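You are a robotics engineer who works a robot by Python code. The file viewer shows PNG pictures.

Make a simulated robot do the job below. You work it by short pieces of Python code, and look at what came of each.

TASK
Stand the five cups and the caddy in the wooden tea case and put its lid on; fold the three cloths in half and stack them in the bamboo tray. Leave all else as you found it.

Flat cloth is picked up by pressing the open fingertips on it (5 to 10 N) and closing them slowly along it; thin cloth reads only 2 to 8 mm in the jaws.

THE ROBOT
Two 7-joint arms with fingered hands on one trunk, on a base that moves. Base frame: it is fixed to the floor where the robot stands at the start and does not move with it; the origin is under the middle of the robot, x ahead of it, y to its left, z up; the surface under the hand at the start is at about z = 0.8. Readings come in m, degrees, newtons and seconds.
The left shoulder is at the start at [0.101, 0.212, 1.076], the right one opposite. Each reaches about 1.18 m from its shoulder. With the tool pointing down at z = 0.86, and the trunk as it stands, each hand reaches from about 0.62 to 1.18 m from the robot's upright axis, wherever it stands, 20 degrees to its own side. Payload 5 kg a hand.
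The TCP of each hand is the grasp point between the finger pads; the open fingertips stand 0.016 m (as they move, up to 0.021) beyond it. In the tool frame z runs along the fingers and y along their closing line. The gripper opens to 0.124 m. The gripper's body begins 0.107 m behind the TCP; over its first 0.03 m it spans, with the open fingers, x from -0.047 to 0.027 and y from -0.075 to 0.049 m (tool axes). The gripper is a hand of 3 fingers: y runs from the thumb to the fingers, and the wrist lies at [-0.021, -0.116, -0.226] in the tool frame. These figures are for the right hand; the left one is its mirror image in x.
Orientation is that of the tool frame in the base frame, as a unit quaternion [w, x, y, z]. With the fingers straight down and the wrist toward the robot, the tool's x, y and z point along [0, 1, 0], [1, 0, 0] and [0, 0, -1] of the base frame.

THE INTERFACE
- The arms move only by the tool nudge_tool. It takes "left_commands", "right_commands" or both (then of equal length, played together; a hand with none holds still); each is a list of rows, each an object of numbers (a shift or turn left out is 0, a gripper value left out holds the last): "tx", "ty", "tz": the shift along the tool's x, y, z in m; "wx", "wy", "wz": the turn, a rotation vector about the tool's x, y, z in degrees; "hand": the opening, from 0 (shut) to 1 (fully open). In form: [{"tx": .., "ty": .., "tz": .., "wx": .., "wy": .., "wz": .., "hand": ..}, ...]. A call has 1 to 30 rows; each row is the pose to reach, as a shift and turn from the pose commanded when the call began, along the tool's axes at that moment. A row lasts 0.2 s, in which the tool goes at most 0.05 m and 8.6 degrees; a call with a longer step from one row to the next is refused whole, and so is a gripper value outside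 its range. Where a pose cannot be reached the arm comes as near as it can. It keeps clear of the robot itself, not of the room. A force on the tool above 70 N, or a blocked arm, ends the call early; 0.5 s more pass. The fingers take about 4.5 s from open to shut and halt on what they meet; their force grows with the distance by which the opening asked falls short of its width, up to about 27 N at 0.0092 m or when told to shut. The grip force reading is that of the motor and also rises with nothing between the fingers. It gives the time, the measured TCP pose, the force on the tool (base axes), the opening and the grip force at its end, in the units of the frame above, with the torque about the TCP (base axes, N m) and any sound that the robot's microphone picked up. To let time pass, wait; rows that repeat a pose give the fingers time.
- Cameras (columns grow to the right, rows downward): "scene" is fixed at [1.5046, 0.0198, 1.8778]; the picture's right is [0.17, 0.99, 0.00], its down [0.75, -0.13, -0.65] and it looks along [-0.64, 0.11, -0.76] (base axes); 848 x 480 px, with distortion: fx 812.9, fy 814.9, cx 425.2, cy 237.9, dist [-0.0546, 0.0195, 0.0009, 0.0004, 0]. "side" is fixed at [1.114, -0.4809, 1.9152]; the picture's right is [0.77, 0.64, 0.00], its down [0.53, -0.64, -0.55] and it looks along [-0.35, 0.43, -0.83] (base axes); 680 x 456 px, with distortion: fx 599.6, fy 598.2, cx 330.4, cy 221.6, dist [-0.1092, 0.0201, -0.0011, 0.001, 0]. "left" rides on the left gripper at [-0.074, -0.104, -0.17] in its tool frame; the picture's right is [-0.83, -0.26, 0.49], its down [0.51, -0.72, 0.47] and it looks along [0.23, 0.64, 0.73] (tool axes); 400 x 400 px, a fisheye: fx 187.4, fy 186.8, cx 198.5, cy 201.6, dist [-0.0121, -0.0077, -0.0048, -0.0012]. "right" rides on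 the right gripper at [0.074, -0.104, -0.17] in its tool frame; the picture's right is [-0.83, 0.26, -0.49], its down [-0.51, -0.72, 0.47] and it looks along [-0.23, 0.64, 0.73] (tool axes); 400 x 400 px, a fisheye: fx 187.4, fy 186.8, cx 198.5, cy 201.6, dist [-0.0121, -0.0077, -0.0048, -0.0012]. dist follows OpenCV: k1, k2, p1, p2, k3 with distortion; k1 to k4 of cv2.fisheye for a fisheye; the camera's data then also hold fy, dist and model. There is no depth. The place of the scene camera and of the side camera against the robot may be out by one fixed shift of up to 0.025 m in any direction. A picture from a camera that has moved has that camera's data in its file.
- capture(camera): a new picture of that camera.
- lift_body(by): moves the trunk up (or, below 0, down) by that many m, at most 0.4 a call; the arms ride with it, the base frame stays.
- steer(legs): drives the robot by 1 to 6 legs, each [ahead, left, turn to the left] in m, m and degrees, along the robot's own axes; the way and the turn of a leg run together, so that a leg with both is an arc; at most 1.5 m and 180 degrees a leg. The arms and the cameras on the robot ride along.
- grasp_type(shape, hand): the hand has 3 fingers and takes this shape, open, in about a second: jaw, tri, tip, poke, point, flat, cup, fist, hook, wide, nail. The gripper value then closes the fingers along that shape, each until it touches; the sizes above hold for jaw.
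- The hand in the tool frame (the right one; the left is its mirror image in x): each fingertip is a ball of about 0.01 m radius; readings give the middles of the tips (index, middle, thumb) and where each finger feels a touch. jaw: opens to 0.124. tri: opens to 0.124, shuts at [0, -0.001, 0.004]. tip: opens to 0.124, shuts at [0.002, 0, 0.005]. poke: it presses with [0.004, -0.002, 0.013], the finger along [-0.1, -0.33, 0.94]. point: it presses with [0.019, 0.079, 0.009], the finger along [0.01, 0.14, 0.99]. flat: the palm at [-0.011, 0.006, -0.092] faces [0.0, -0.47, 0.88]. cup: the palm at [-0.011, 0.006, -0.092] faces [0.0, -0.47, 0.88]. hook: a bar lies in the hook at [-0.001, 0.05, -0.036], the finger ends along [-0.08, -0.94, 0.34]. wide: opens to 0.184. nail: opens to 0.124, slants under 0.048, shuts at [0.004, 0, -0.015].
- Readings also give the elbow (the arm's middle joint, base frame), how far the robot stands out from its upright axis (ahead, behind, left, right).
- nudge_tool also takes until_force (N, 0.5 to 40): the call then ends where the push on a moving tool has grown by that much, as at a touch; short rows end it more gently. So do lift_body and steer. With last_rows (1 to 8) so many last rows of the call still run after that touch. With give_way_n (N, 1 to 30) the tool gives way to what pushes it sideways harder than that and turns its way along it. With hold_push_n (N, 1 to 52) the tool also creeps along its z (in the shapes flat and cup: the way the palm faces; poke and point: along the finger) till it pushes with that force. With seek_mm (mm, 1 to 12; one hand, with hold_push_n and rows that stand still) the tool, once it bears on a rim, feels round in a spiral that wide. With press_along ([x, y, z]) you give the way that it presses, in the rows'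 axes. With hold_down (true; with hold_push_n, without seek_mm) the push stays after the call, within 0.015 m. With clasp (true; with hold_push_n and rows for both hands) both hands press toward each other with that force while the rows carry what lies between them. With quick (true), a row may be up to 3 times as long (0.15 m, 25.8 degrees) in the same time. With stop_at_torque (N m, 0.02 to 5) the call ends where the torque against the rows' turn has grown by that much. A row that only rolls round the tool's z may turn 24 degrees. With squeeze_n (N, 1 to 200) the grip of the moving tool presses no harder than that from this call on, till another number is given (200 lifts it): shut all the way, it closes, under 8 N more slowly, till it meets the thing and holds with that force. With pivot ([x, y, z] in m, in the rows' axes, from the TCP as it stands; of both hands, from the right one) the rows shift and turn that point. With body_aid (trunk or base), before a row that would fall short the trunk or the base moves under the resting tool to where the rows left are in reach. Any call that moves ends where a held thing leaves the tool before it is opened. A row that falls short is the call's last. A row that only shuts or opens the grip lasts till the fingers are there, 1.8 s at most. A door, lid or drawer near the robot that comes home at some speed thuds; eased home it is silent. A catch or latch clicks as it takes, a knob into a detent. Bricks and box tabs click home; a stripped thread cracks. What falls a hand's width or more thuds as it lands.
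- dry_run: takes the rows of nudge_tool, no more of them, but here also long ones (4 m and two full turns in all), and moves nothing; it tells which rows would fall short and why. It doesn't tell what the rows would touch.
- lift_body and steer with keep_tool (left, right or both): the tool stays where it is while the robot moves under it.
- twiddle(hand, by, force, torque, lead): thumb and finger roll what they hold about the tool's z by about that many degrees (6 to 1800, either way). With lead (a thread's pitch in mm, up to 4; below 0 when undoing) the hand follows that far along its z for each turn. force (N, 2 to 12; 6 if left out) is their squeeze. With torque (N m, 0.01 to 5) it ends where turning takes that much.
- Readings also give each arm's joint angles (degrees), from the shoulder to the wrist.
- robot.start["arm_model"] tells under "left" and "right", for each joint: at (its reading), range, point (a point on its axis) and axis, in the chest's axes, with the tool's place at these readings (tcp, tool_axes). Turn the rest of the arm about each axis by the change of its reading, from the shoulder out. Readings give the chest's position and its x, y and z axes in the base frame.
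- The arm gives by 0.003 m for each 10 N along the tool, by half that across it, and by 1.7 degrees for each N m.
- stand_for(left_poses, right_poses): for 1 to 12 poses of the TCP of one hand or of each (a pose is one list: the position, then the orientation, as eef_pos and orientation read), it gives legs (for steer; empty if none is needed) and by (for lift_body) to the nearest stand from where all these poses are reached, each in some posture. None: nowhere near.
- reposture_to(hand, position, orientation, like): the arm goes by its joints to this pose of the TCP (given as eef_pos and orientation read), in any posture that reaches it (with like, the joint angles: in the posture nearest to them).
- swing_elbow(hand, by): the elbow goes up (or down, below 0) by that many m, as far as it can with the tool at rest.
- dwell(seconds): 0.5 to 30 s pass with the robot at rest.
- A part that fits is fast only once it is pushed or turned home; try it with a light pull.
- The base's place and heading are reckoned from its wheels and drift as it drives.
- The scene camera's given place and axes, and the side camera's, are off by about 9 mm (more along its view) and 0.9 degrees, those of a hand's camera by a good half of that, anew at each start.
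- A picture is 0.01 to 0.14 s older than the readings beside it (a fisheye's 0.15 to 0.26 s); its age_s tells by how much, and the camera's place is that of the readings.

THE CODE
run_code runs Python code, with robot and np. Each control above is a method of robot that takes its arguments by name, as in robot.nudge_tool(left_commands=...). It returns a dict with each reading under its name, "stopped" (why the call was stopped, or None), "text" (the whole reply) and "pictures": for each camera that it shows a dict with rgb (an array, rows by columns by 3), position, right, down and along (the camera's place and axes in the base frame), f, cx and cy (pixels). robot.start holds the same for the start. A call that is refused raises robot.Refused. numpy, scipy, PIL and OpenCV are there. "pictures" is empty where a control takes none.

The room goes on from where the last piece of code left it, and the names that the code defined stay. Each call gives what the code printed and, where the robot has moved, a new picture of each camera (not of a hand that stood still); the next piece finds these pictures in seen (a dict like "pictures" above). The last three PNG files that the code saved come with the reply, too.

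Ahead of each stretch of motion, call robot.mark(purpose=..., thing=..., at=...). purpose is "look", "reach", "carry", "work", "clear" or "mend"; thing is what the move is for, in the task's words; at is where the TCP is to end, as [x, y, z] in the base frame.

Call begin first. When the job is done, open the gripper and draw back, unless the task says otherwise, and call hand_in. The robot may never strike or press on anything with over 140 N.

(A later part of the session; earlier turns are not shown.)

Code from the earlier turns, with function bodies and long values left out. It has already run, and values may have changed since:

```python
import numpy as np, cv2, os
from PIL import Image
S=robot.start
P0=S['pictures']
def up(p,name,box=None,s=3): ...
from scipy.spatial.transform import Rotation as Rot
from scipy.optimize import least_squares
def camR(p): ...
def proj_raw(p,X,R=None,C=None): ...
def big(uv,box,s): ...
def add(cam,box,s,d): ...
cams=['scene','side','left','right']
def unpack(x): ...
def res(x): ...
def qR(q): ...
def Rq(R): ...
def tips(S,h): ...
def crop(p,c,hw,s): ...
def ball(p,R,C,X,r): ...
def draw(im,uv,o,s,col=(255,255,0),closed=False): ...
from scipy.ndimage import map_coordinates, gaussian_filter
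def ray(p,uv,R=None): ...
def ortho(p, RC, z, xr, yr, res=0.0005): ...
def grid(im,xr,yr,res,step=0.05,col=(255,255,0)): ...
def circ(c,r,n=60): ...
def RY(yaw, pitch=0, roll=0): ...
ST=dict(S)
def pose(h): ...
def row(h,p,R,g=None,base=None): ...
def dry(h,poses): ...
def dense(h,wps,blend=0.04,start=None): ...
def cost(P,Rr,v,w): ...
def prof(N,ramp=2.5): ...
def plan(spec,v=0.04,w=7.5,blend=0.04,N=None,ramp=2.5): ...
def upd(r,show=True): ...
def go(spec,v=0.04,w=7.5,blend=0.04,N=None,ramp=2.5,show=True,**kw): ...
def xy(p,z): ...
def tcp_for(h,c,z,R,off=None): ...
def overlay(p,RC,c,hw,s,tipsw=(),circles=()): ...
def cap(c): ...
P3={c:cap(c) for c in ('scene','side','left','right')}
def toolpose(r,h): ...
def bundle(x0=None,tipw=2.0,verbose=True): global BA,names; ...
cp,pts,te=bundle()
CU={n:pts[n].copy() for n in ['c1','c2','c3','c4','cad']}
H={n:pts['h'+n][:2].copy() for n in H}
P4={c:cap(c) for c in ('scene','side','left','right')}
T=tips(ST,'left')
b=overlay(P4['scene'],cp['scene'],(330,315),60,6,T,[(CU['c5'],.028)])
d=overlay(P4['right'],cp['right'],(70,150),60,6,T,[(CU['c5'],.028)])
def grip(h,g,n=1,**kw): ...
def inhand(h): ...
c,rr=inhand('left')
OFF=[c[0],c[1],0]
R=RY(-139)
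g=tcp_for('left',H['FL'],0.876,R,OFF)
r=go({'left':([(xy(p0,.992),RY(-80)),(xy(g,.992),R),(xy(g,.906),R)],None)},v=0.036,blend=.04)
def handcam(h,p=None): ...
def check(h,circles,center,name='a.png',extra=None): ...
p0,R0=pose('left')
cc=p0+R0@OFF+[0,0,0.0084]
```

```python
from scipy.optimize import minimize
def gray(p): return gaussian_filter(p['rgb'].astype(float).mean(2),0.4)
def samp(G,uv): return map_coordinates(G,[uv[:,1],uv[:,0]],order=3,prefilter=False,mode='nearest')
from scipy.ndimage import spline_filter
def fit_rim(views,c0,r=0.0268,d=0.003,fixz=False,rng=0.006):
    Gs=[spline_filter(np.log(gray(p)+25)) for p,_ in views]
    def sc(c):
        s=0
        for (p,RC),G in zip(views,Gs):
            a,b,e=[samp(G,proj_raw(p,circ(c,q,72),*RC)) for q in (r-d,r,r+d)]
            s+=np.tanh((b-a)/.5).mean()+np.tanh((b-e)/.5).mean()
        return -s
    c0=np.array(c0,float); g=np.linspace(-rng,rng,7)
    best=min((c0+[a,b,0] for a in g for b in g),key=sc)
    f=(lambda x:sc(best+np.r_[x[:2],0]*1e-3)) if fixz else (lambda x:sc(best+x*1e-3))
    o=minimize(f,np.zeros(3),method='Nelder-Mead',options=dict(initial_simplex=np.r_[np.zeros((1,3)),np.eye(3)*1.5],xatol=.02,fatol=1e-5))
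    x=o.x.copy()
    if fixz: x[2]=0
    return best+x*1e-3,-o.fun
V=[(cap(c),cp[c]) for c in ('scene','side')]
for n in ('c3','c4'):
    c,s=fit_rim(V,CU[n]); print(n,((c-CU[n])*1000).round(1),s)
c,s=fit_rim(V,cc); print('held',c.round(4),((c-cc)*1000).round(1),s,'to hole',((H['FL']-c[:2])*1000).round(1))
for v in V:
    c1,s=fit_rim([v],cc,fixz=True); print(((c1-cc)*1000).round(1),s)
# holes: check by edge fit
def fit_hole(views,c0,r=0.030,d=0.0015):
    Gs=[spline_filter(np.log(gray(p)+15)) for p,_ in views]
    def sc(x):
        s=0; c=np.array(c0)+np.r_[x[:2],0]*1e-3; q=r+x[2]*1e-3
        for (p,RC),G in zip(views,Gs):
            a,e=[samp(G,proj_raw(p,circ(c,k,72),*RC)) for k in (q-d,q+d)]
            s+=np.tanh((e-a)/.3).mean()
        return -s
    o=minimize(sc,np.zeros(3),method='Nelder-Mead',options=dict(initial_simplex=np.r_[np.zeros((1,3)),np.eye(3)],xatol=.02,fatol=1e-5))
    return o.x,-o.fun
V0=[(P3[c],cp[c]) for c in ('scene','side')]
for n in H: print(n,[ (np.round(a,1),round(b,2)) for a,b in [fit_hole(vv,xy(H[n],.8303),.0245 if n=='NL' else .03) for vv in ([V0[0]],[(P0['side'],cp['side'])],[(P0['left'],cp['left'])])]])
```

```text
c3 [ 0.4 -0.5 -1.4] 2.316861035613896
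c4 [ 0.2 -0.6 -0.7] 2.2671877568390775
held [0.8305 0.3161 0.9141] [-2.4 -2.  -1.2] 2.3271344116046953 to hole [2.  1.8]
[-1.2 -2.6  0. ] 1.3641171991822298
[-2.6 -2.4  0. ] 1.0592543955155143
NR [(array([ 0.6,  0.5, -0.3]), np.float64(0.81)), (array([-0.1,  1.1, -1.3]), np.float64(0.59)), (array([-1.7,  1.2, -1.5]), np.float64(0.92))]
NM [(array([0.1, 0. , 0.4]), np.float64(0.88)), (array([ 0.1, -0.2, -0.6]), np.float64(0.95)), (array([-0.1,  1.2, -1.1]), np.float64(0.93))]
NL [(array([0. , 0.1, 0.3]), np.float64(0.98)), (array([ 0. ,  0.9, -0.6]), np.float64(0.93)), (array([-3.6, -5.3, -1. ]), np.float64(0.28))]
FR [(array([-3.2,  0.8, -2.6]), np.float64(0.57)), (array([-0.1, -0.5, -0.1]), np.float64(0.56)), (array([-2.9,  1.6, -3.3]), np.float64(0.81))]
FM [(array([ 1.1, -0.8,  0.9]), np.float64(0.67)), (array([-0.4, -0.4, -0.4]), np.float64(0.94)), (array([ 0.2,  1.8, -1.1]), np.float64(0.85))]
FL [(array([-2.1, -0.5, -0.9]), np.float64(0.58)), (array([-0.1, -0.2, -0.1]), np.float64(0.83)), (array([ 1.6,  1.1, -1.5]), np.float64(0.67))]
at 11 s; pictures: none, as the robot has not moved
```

```python
H['FR']=H['NR']+H['FM']-H['NM']
print(ST['t'],pose('left')[0])
p0,R0=pose('left'); g=p0+[0.002,0.0018,0]
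robot.mark(purpose='carry',thing='cup',at=xy(g,.876))
r=go({'left':([(xy(g,.898),R),(xy(g,.868),R)],None)},v=0.006,blend=.004,ramp=1,until_force=3)
print(r['text'][:900])
p0,R0=pose('left'); cc=p0+R0@OFF+[-.0024,-.002,0.0084]
check('left',[(cc,.028)]+[(xy(H[n],.8303),.030) for n in H],cc-[0,0,.01])
```

```text
11.1 [0.8313 0.3195 0.907 ]
t 13.4 stopped: stopped in row 8 (left hand): the force on the tool changed by as much as was asked; the commanded pose now lies on the row's line, as far along as the tool got
  left [0.8337, 0.3214, 0.8738] yaw -139.0 z [-0.001  0.003 -1.   ] F [0.1, 0.1, -1.0] w 0.0488 gf 11.8
  right [0.7491, -0.258, 0.9706] yaw 0.2 z [ 0.008  0.003 -1.   ] F [-0.2, 0.1, 0.1] w 0.1237 gf 0.1
   {'left_touch': [[-0.0063, 0.0271, 0.0053], [0.0126, 0.0271, 0.0049], [-0.0004, -0.0285, 0.0027]], "left joints allow a turn about the tool's z of": [50.0, -280.0], 'stopped in row 8 (left hand)': "the force on the tool changed by as much as was asked; the commanded pose now lies on the row's line, as far along as the tool got"}
t: 13.4
left_eef_pos: [0.8337, 0.3214, 0.8738]
left_orientation: [-0.001, 0.91, -0.415, -0.001]
left_force: [0.1, 0.1, -1.0]
left_torque: [-0.01, 0.03, 0.01]
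left_grip_width: 0.0488
left_grasp_force: 11.8
left_shape: jaw
left_fingertips: [[-0.0097, 0.0327, 0.0046], [0.0168, 0.034, 0.0054], [0.0001, -0.0368, 0.003]]
left_touch: [[-0.0063, 0.0271, 0.0053], [0.0126, 0.0271, 0.0049], [-0.0004, -0.0285, 0.0027]]
left_joint angles: [129.1, 37.4, -92.0, 54.2, 124.5, -109.5, -116.2]
left_elbow: [0.503, 0.4741, 1.0931]
right_eef_pos: [0.7491, -0.258, 0.9706]
right_orientation: [0.002, 0.706, 0.708, 0.004]
right_force: [-0.2, 0.1, 0.1]
right_torque: [-0.01, -0.03, 0.0]
right_grip_width: 0.1237
right_grasp_force: 0.1
right_shape: jaw
right_fingertips: [[0.0087, 0.0701, 0.0042], [-0.0158, 0.0719, 0.005], [-0.0001, -0.0723, 0.0023]]
right_joint angles: [103.0, 53.6, -44.2, 116.2, -122.0, 95.5, -133.2
at 13 s; pictures: scene, left, side, a.png
```

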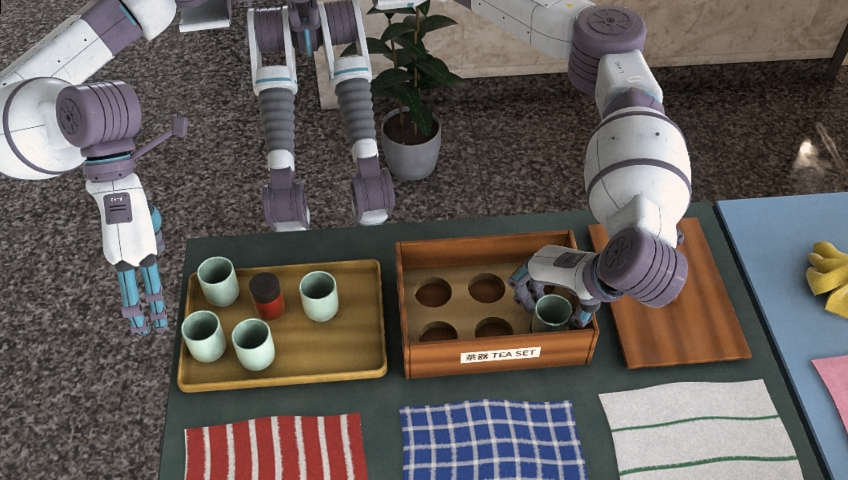

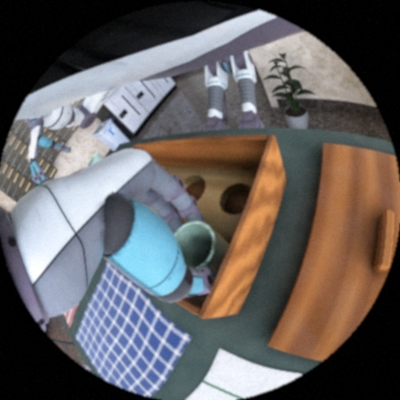

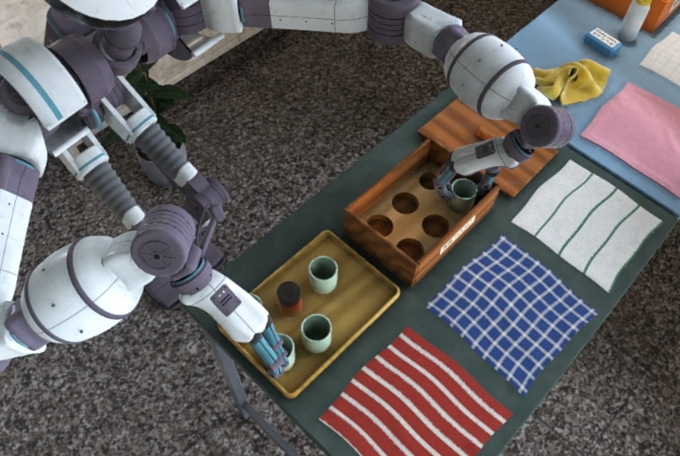

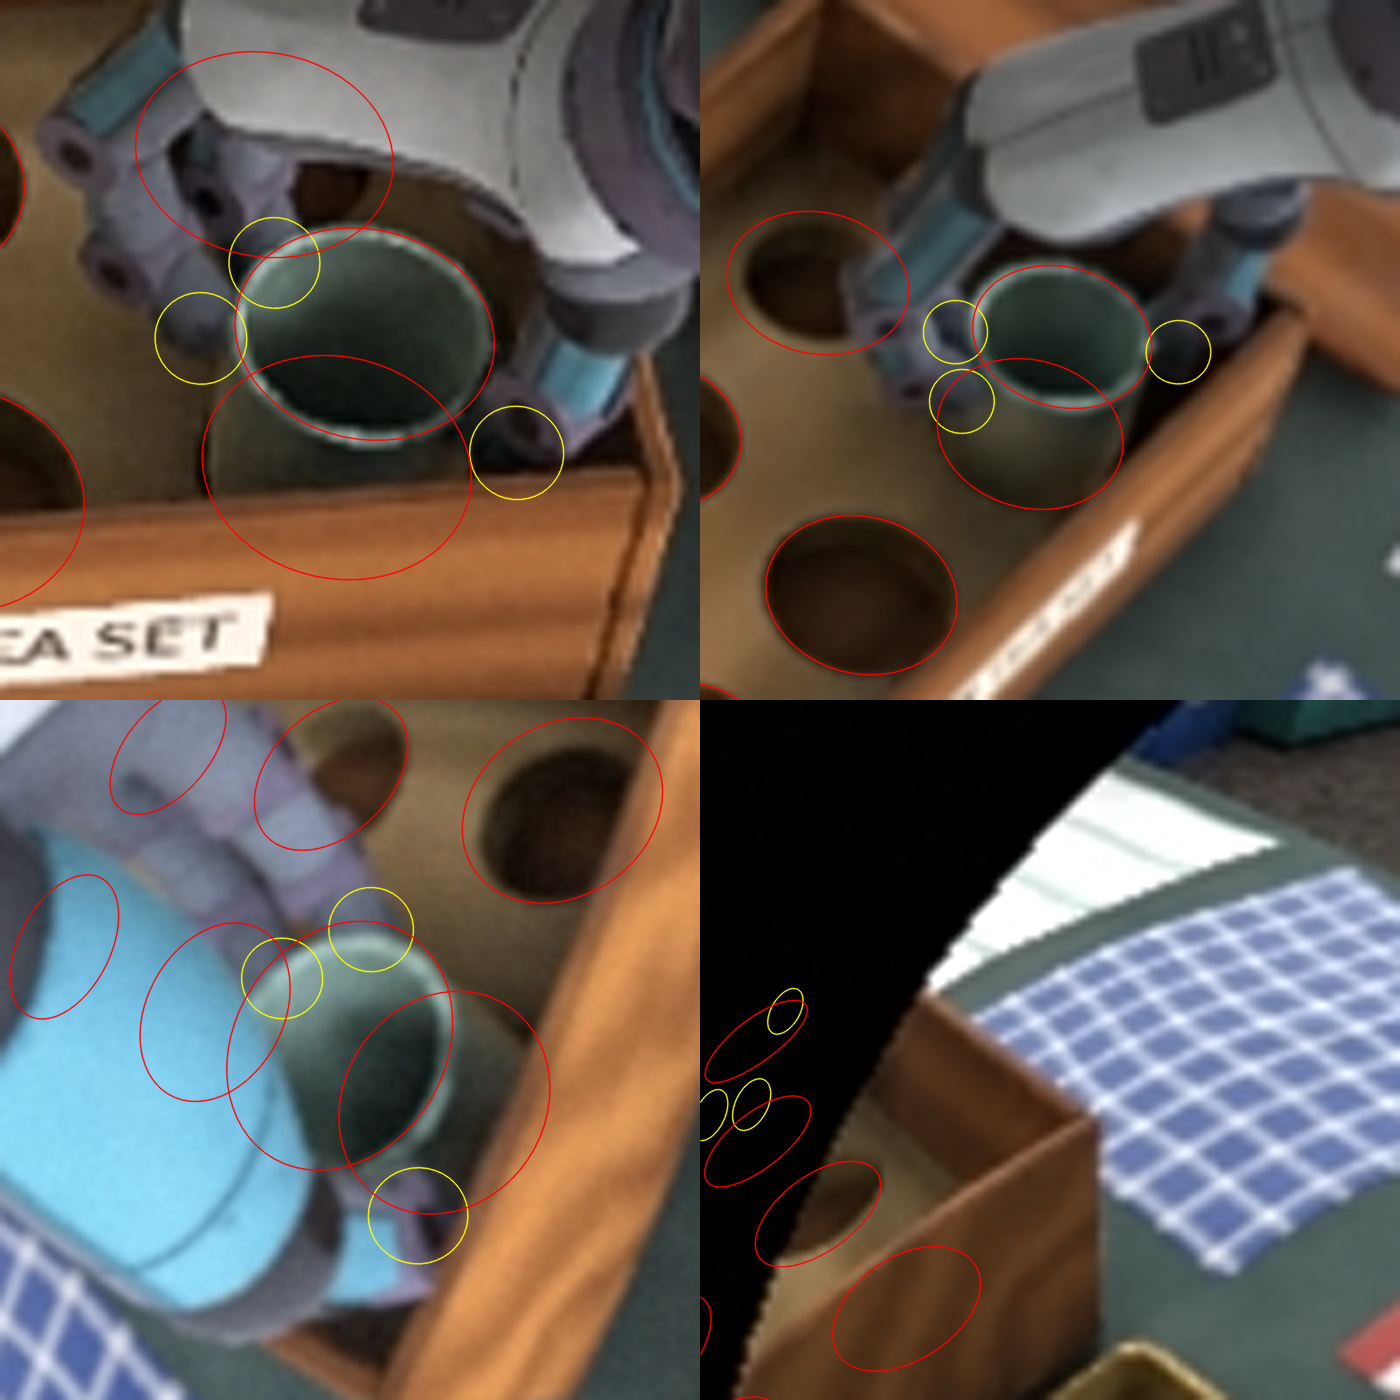

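```python
AM=S['arm_model']
def fk(h,q,chest=None):
    m=AM[h]; Rt=np.eye(3); t=np.zeros(3); Ps=[];As=[]
    for a,p,q0,qq in zip(m['axis'],m['point'],m['at'],q):
        a=np.array(a)/np.linalg.norm(a); p=np.array(p)
        Ps.append(Rt@p+t); As.append(Rt@a)
        Ri=Rot.from_rotvec(a*np.radians(qq-q0)).as_matrix()
        t=Rt@(p-Ri@p)+t; Rt=Rt@Ri
    cpos,cax=chest or (np.array(ST['chest position']),np.array(ST['chest axes']).T)
    return cpos+cax@(Rt@np.array(m['tcp'])+t),cax@Rt@np.array(m['tool_axes']).T,np.array([cpos+cax@p for p in Ps])
print(fk('left',ST['left_joint angles'])[:2],pose('left'))
def ik(h,p,R,q0,lim=True,chest=None):
    rg=np.array(AM[h]['range'])
    def f(q):
        a,b,_=fk(h,q,chest); return np.r_[(a-p)*1000,np.degrees(Rot.from_matrix(b@R.T).as_rotvec())*5,(q-q0)*0.002]
    s=least_squares(f,np.clip(q0,rg[:,0]+2.1,rg[:,1]-2.1),bounds=(rg[:,0]+2,rg[:,1]-2),max_nfev=60)
    return s.x,np.linalg.norm(s.fun[:6])
rng=np.random.default_rng(0)
for h,yaw in (('left',-225),('right',125)):
    rg=np.array(AM[h]['range']); print(h,yaw); sols=[]
    for k in range(30):
        q0=np.array(S[h+'_joint angles'])+rng.normal(0,1,7)*[25,25,50,20,90,50,120]
        q,e=ik(h,np.array(xy(H['FR'],.876)),RY(yaw),np.clip(q0,rg[:,0],rg[:,1]))
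        if e<1: sols.append(np.r_[q,fk(h,q)[2][3]*100])
    for s in sorted(sols,key=lambda s:(s[5]>0,s[2])): print(np.round(s).astype(int))
```

```text
(array([0.83361743, 0.32119336, 0.87447657]), array([[ 6.55881561e-01, -7.54764006e-01, -2.60061762e-03],
       [-7.54852032e-01, -6.55982166e-01,  2.13815073e-03],
       [-3.32169912e-03,  5.68570235e-04, -9.99965362e-01]])) (array([0.8337, 0.3214, 0.8738]), array([[ 6.55660599e-01, -7.55055097e-01, -9.89676376e-04],
       [-7.55051098e-01, -6.55660599e-01,  2.64913373e-03],
       [-2.64913373e-03, -9.89676376e-04, -9.99996001e-01]]))
left -225
[ 155    8 -143   68  133 -100  170   54   26  127]
[ 155    8 -143   68  133 -100  170   54   26  127]
[ 155    8 -143   68  133 -100  170   54   26  127]
[ 155    8 -143   68  133 -100  170   54   26  127]
[ 155    8 -143   68  133 -100  170   54   26  127]
[ 155    8 -143   68  133 -100  170   54   26  127]
[ 155    8 -143   68  133 -100  170   54   26  127]
[ 155    8 -143   68  133 -100  170   54   26  127]
[ 155    8 -143   68  133 -100  170   54   26  127]
[ 155    8 -143   68  133 -100  170   54   26  127]
[ 155    8 -143   68  133 -100  170   54   26  127]
[ 155    8 -143   68  133 -100  170   54   26  127]
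[ 155    8 -143   68  133 -100  170   54   26  127]
[ 155    8 -143   68  133 -100  170   54   26  127]
[ 155    8 -143   68  133 -100  170   54   26  127]
right 125
[ 141    5 -118   55  155  -75  -90   57  -22  118]
[ 134    7 -102   55  -41   79   97   58  -24  113]
[ 134    7 -101   55  -42   79   97   58  -24  113]
[124   7 -81  55 -61  87 103  58 -24 106]
[122   7 -77  55 -65  89 104  58 -24 105]
[118   6 -67  55 -73  94 106  58 -23 102]
[113   3 -56  55 -85 100 107  57 -21  98]
[112   2 -52  55 -88 101 107  57 -20  97]
[109   0 -45  55 -95 105 107  56 -18  96]
[ 105   -5  -34   55 -107  111  106   55  -15   93]
[ 104   -6  -30   55 -110  113  105   55  -14   93]
[ 104   -6  -30   55 -110  113  105   55  -14   93]
[ 104   -6  -30   55 -110  113  105   55  -14   93]
[ 104   -6  -30   55 -110  113  105   55  -14   93]
at 13 s; pictures: none, as the robot has not moved
```

```python
p0,R0=pose('left')
robot.mark(purpose='clear',thing='cup',at=xy(p0,.93))
r=grip('left',0.061)
R=RY(-57); g=tcp_for('left',CU['c4'],0.8745,R,[0.002,0,0])
robot.mark(purpose='reach',thing='cup',at=g.tolist())
c=plan({'left':([(xy(p0,.955),R0),(xy(g,.955),R),(xy(g,.905),R)],0.061)},v=0.04,blend=.028)
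for i,rw in enumerate(c['left_commands']):
    if i>=5: rw['hand']=0.076/0.124
r=upd(robot.nudge_tool(**c))
V=[(cap(c),cp[c]) for c in ('scene','side')]
c_,s=fit_rim(V,xy(H['FL'],.882)); print('FL cup',c_.round(4),s,((H['FL']-c_[:2])*1000).round(1))
check('left',[(CU[n],.028) for n in ('c3','c4')],CU['c4'])
```

```text
t 14.9 stopped: None
  left [0.8333, 0.3202, 0.8741] yaw -139.0 z [-0.001  0.003 -1.   ] F [-2.5, -3.8, -0.8] w 0.0604 gf 0.0
  right [0.7489, -0.2584, 0.9707] yaw 0.2 z [ 0.008  0.003 -1.   ] F [-0.1, 0.1, 0.1] w 0.1237 gf 0.0
   {'left_mean force': [-1.12, -1.37, -0.51], 'left_touch': [None, None, [-0.0086, -0.0594, -0.0209]], 'right_mean force': [-0.12, 0.07, 0.17], "left joints allow a turn about the tool's z of": [50.0, -280.0]}
t 18.6 stopped: None
  left [0.7233, -0.0315, 0.9047] yaw -57.0 z [-0.003 -0.003 -1.   ] F [0.1, 0.0, 0.1] w 0.0749 gf 0.1
  right [0.7488, -0.2582, 0.971] yaw 0.2 z [ 0.008  0.003 -1.   ] F [-0.1, 0.1, 0.2] w 0.1237 gf 0.1
   {"left joints allow a turn about the tool's z of": [180.0, -160.0]}
FL cup [0.832  0.3166 0.8812] 2.946446298251663 [0.5 1.3]
at 19 s; pictures: scene, left, side, a.png
```

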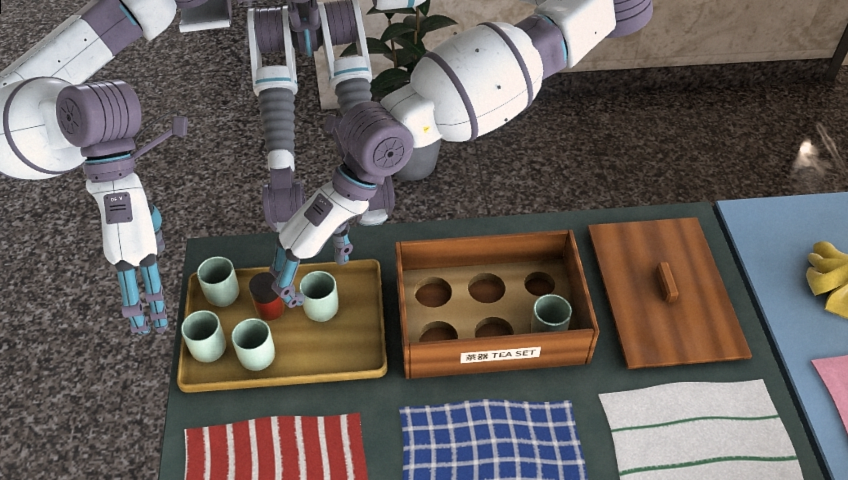

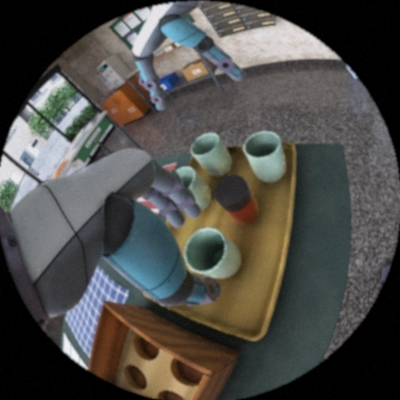

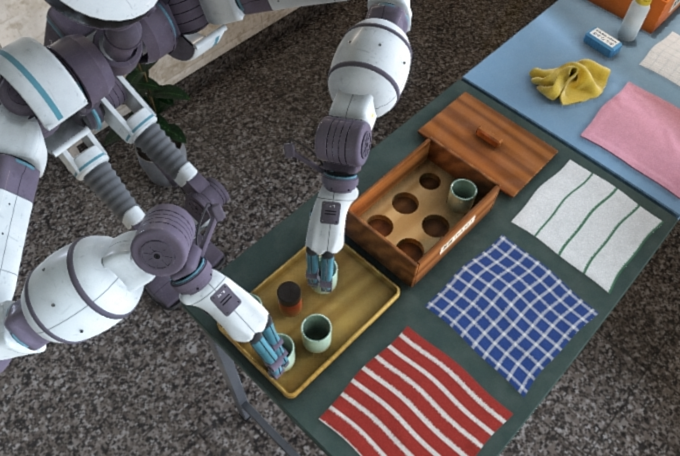

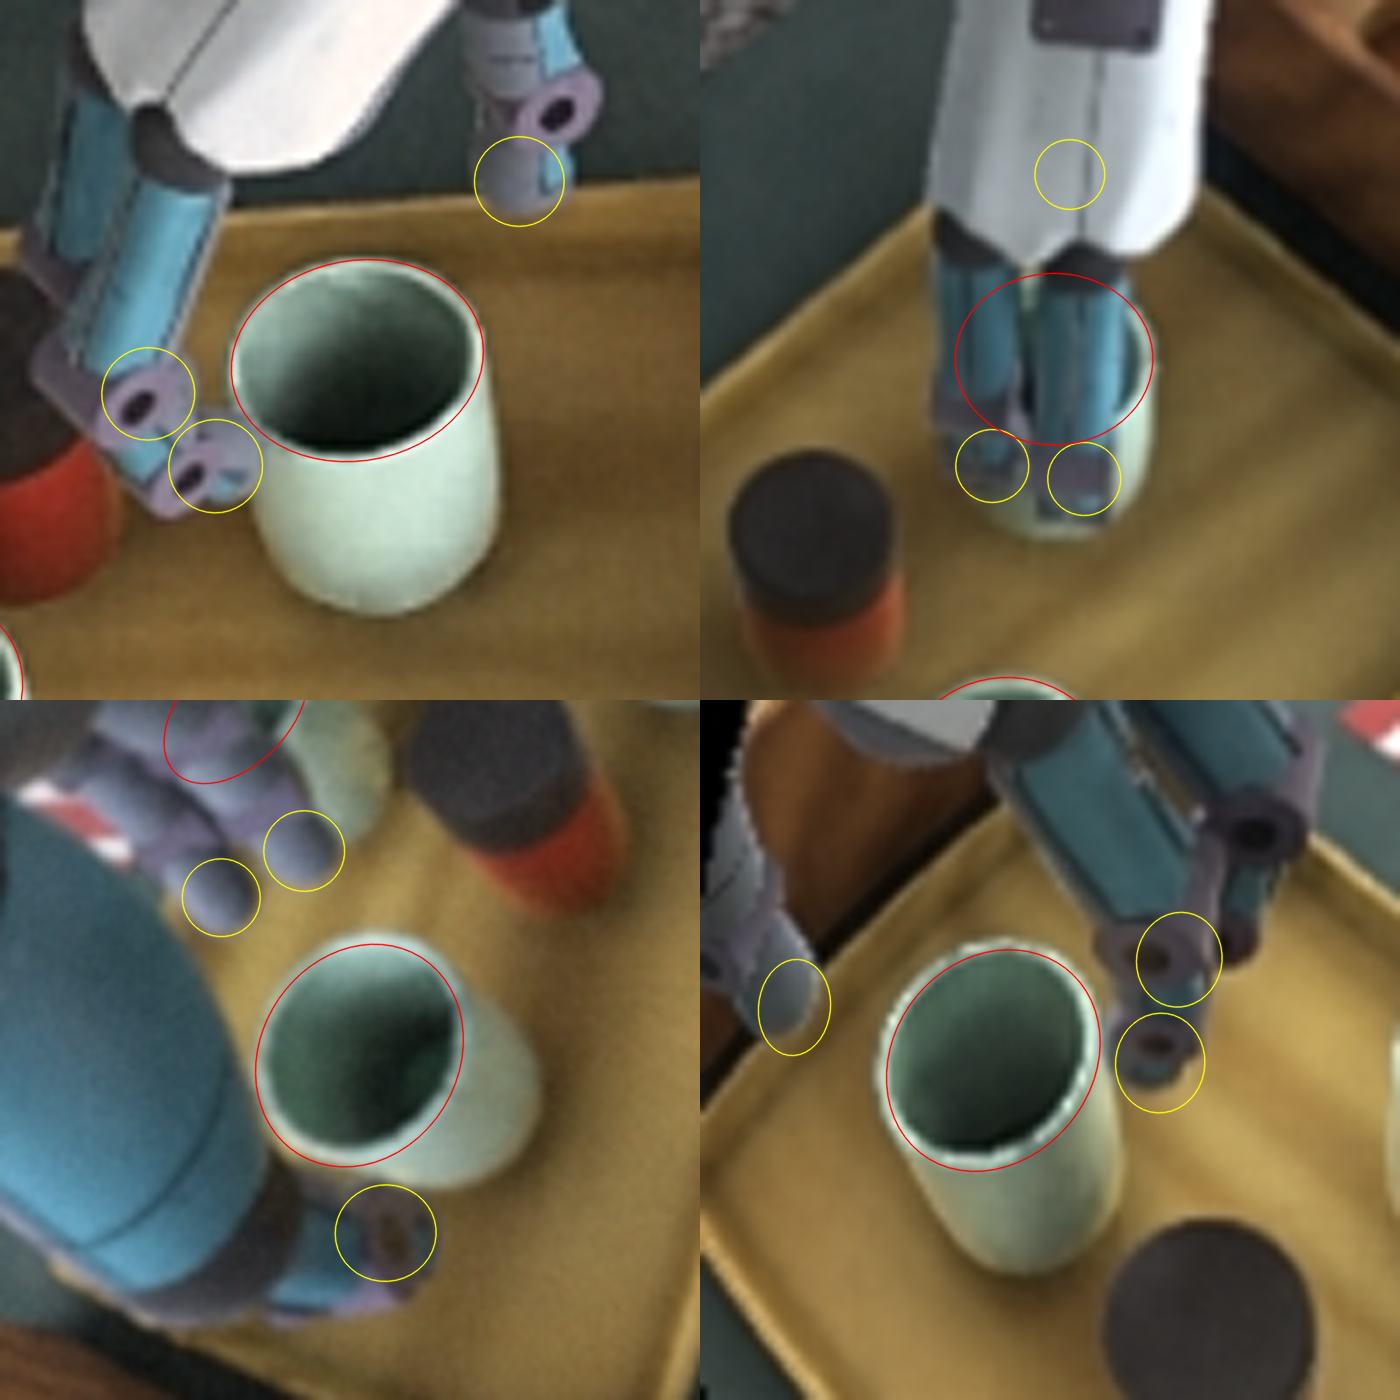

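```python
def caseshift():
    a=gray(P0['scene'])[335:385,398:600]; b=gray(cap('scene'))[335:385,398:600]
    w=np.eye(2,3,dtype=np.float32)
    _,w=cv2.findTransformECC(a.astype(np.float32),b.astype(np.float32),w,cv2.MOTION_EUCLIDEAN)
    return w.round(4)
print('case shift px',caseshift())
def pick(h,c,yaw,z=0.8755,op=0.076,sq=12,thing='cup'):
    R=RY(yaw); g=tcp_for(h,c,z,R,[0.002 if h=='left' else -0.002,0,0])
    robot.mark(purpose='reach',thing=thing,at=g.tolist())
    go({h:([(g,R)],op)},v=0.016,ramp=1.5,show=False)
    r=grip(h,0.0,squeeze_n=sq)
    c,rr=inhand(h); print('in hand',c,rr)
    return [c[0],c[1],0]
def carry(h,hole,yaw,OFF,corr=(0,0),zt=0.99,zh=0.906,thing='cup',y0=None):
    p0,R0=pose(h); R=RY(yaw); g=tcp_for(h,np.array(H[hole])+corr,0.876,R,OFF)
    robot.mark(purpose='carry',thing=thing,at=g.tolist())
    return go({h:([(xy(p0,zt),R0 if y0 is None else RY(y0)),(xy(g,zt),R),(xy(g,zh),R)],None)},v=0.038,blend=.04)
def aim(h,hole,OFF,dz,r=0.0268):
    p0,R0=pose(h); cc=p0+R0@OFF+[0,0,dz]
    V=[(cap(c),cp[c]) for c in ('scene','side')]
    c,s=fit_rim(V,cc); print('rim',c.round(4),((c-cc)*1000).round(1),round(s,2),'to hole',((H[hole]-c[:2])*1000).round(1))
    for v in V:
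        c1,s=fit_rim([v],cc,fixz=True); print('  single',((c1-cc)*1000).round(1),round(s,2))
    check(h,[(c,.0285)]+[(xy(H[n],.8303),.030 if n!='NL' else .0245) for n in H],cc-[0,0,.03])
    return H[hole]-c[:2]
OFF=pick('left',CU['c4'],-57)
r=carry('left','FM',-112,OFF,corr=(0.0015,0.001))
d=aim('left','FM',OFF,0.005)
```

```text
case shift px [[ 1.000e+00 -9.000e-04 -2.121e-01]
 [ 9.000e-04  1.000e+00 -1.048e-01]]
t 21.2 stopped: None
  left [0.725, -0.0314, 0.8757] yaw -57.0 z [ 0.005  0.004 -1.   ] F [-0.1, 0.1, 0.1] w 0.0492 gf 11.7
  right [0.7492, -0.258, 0.9706] yaw 0.2 z [ 0.008  0.003 -1.   ] F [0.0, 0.1, 0.2] w 0.1237 gf 0.1
   {'left_mean force': [-0.12, -0.01, 0.02], 'left_touch': [[-0.0065, 0.0272, 0.0048], [0.012, 0.0258, 0.0054], [0.0013, -0.0291, 0.0038]], 'right_mean force': [-0.15, 0.0, 0.21], "left joints allow a turn about the tool's z of": [180.0, -180.0]}
in hand [ 0.00070738 -0.00049178] 0.028614353291380845
t 24.6 stopped: None
  left [0.8263, 0.2316, 0.9056] yaw -111.9 z [-0.003 -0.004 -1.   ] F [0.1, 0.1, -1.0] w 0.0482 gf 12.1
  right [0.7489, -0.2579, 0.9709] yaw 0.2 z [ 0.008  0.003 -1.   ] F [-0.2, 0.1, 0.2] w 0.1237 gf 0.1
   {'left_touch': [[-0.0075, 0.0272, 0.0051], [0.0132, 0.0262, 0.0054], [0.0024, -0.0291, 0.0033]], "left joints allow a turn about the tool's z of": [90.0, -260.0]}
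rim [0.8258 0.2305 0.9104] [-1.4 -1.3 -0.2] 1.92 to hole [0.3 0.3]
  single [-1.3 -1.3  0. ] 1.2
  single [-1.2 -1.7  0. ] 0.73
at 25 s; pictures: scene, left, side, a.png
```

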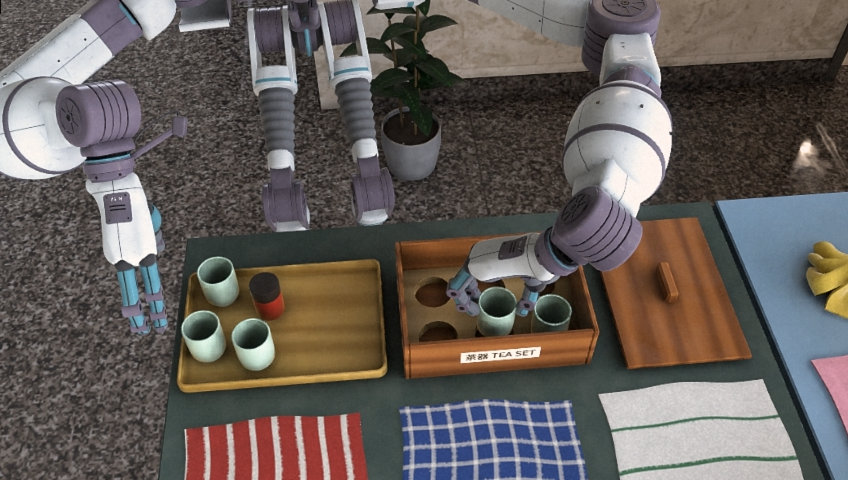

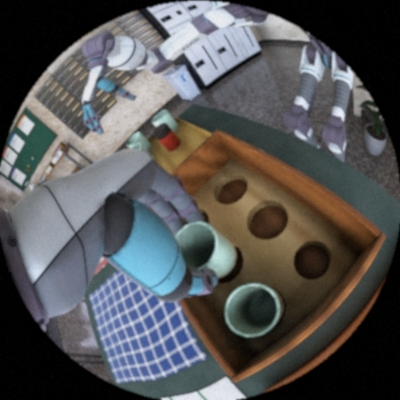

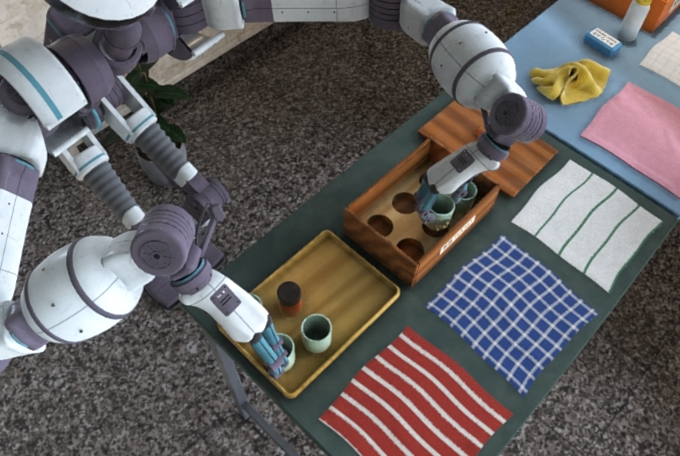

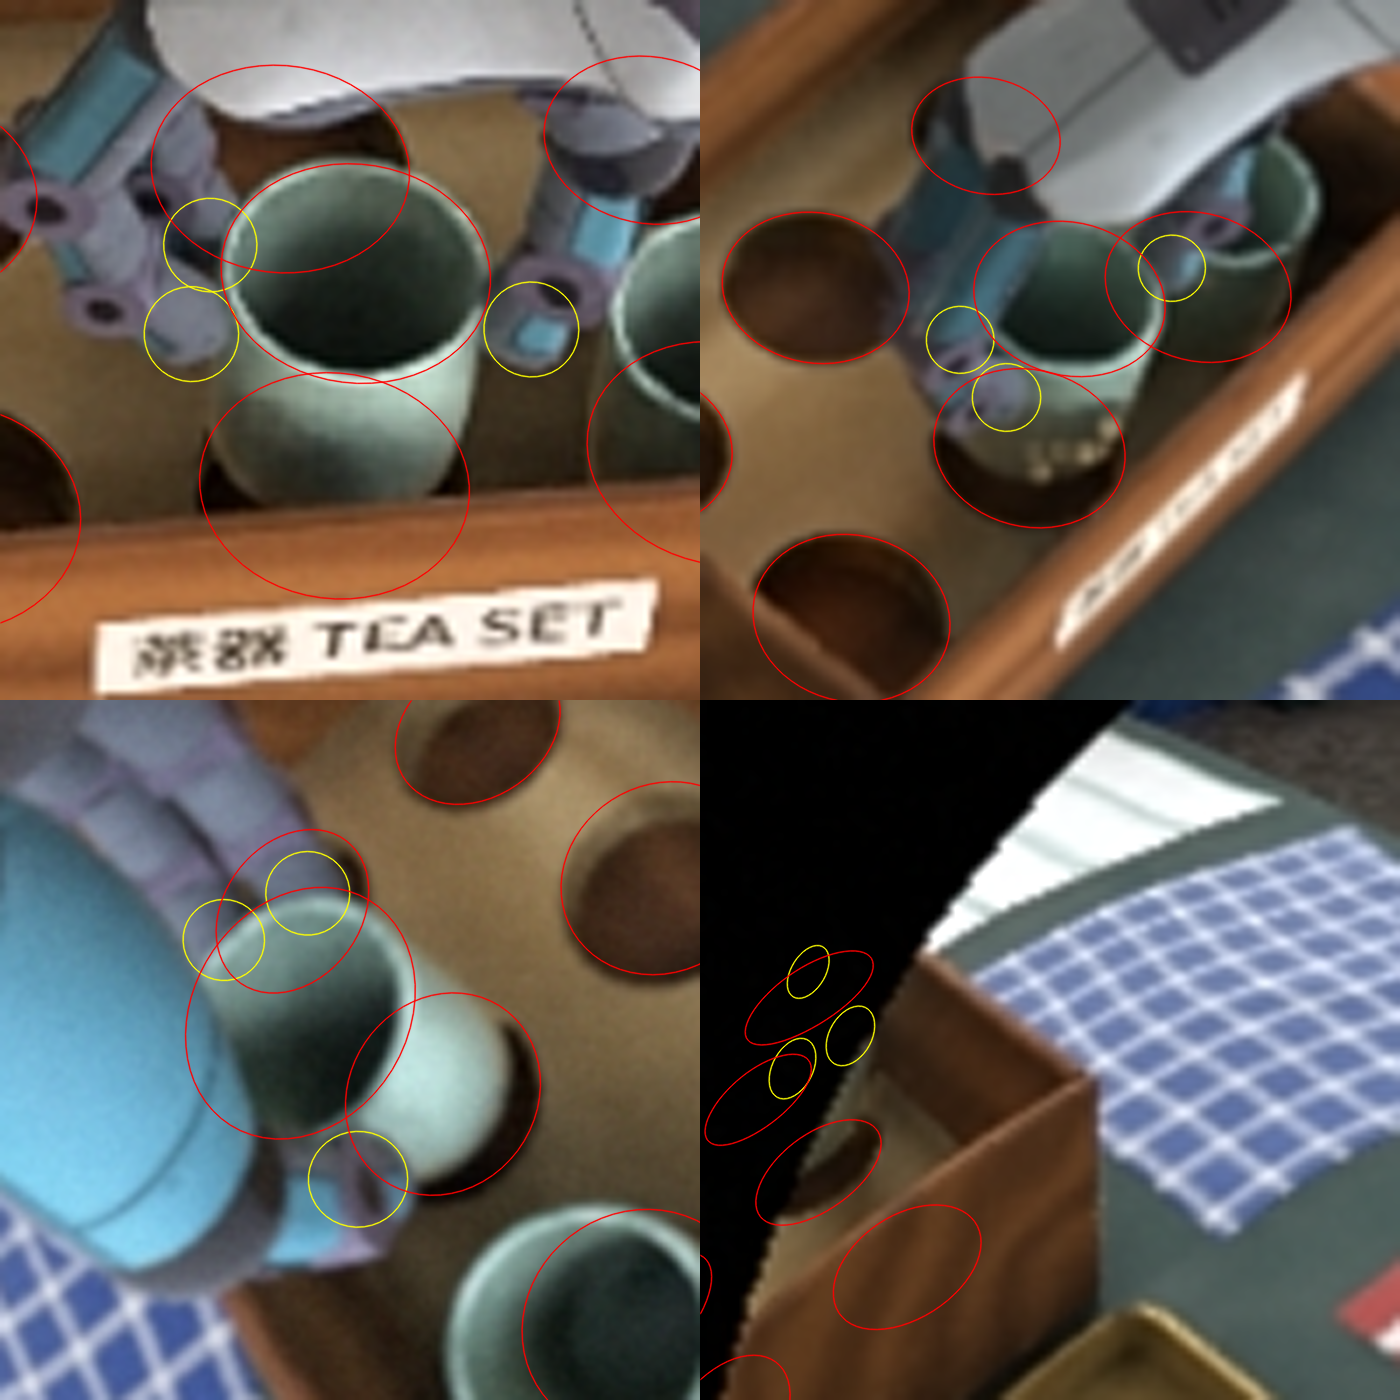

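```python
def lower(h,d,zend=0.870):
    p0,R0=pose(h); g=p0+[d[0],d[1],0]
    return go({h:([(xy(g,p0[2]-.008),R0),(xy(g,zend),R0)],None)},v=0.006,blend=.004,ramp=1,until_force=2.5)
def release(h,op=0.061,shift=0.0,thing='cup'):
    p0,R0=pose(h)
    robot.mark(purpose='clear',thing=thing,at=xy(p0,.95))
    rows=[dict(hand=op/0.124)] if shift==0 else [dict(ty=0,hand=op/0.124),dict(ty=shift*.5),dict(ty=shift),dict(ty=shift)]
    return upd(robot.nudge_tool(**{h+'_commands':rows}))
def onward(h,c,yaw,op0=0.061,op=0.076,thing='cup',zt=0.955,zh=0.905,zg=0.8755,w=7.5):
    p0,R0=pose(h); R=RY(yaw); g=tcp_for(h,c,zg,R,[0.002 if h=='left' else -0.002,0,0])
    robot.mark(purpose='reach',thing=thing,at=g.tolist())
    cm=plan({h:([(xy(p0,zt),R0),(xy(g,zt),R),(xy(g,zh),R)],op0)},v=0.04,blend=.028,w=w)
    for i,rw in enumerate(cm[h+'_commands']):
        if i>=5: rw['hand']=op/0.124
    return upd(robot.nudge_tool(**cm))
print(dry('left',[(xy(CU['cad'],.955),RY(-60)),(xy(CU['cad'],.87),RY(-60)),(xy(CU['cad'],.99),RY(-60)),(xy(H['NL'],.99),RY(-45)),(xy(H['NL'],.872),RY(-45))])['text'].split('\n')[0])
r=lower('left',d)
if r['stopped'] and ST['left_eef_pos'][2]<0.879:
    release('left')
    onward('left',CU['cad'],-60,op=0.066,thing='caddy',zg=0.870)
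    V=[(cap(c),cp[c]) for c in ('scene','side')]
    c_,s=fit_rim(V,xy(H['FM'],.882)); print('FM cup',c_.round(4),s)
    check('left',[(CU['cad'],.023)],CU['cad'])
```

```text
every row is in reach
t 26.7 stopped: stopped in row 7 (left hand): the force on the tool changed by as much as was asked; the commanded pose now lies on the row's line, as far along as the tool got
  left [0.8275, 0.2313, 0.8773] yaw -111.9 z [-0.001 -0.004 -1.   ] F [-0.1, 0.2, -1.0] w 0.0482 gf 11.9
  right [0.7493, -0.258, 0.9705] yaw 0.2 z [ 0.008  0.003 -1.   ] F [-0.1, 0.0, 0.3] w 0.1237 gf 0.0
   {'left_touch': [[-0.0068, 0.0271, 0.0055], [0.0128, 0.0259, 0.0052], [0.003, -0.0285, 0.0027]], "left joints allow a turn about the tool's z of": [90.0, -250.0], 'stopped in row 7 (left hand)': "the force on the tool changed by as much as was asked; the commanded pose now lies on the row's line, as far along as the tool got"}
t 28.0 stopped: None
  left [0.8272, 0.2313, 0.8774] yaw -111.9 z [-0.001 -0.004 -1.   ] F [-0.2, 0.2, -0.1] w 0.0611 gf 0.0
  right [0.7491, -0.258, 0.9707] yaw 0.2 z [ 0.008  0.003 -1.   ] F [-0.2, 0.0, 0.3] w 0.1237 gf 0.1
   {'left_mean force': [-0.28, 0.09, -0.31], 'right_mean force': [-0.21, -0.04, 0.19], "left joints allow a turn about the tool's z of": [90.0, -250.0]}
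t 31.4 stopped: None
  left [0.7043, -0.1146, 0.9037] yaw -60.2 z [-0.005 -0.003 -1.   ] F [0.0, 0.1, 0.0] w 0.0644 gf 0.1
  right [0.749, -0.2581, 0.9708] yaw 0.2 z [ 0.008  0.003 -1.   ] F [-0.1, 0.0, 0.2] w 0.1237 gf 0.1
   {"left joints allow a turn about the tool's z of": [160.0, -90.0]}
FM cup [0.8243 0.2306 0.8807] 2.8077146374189876
at 31 s; pictures: scene, left, side, a.png
```

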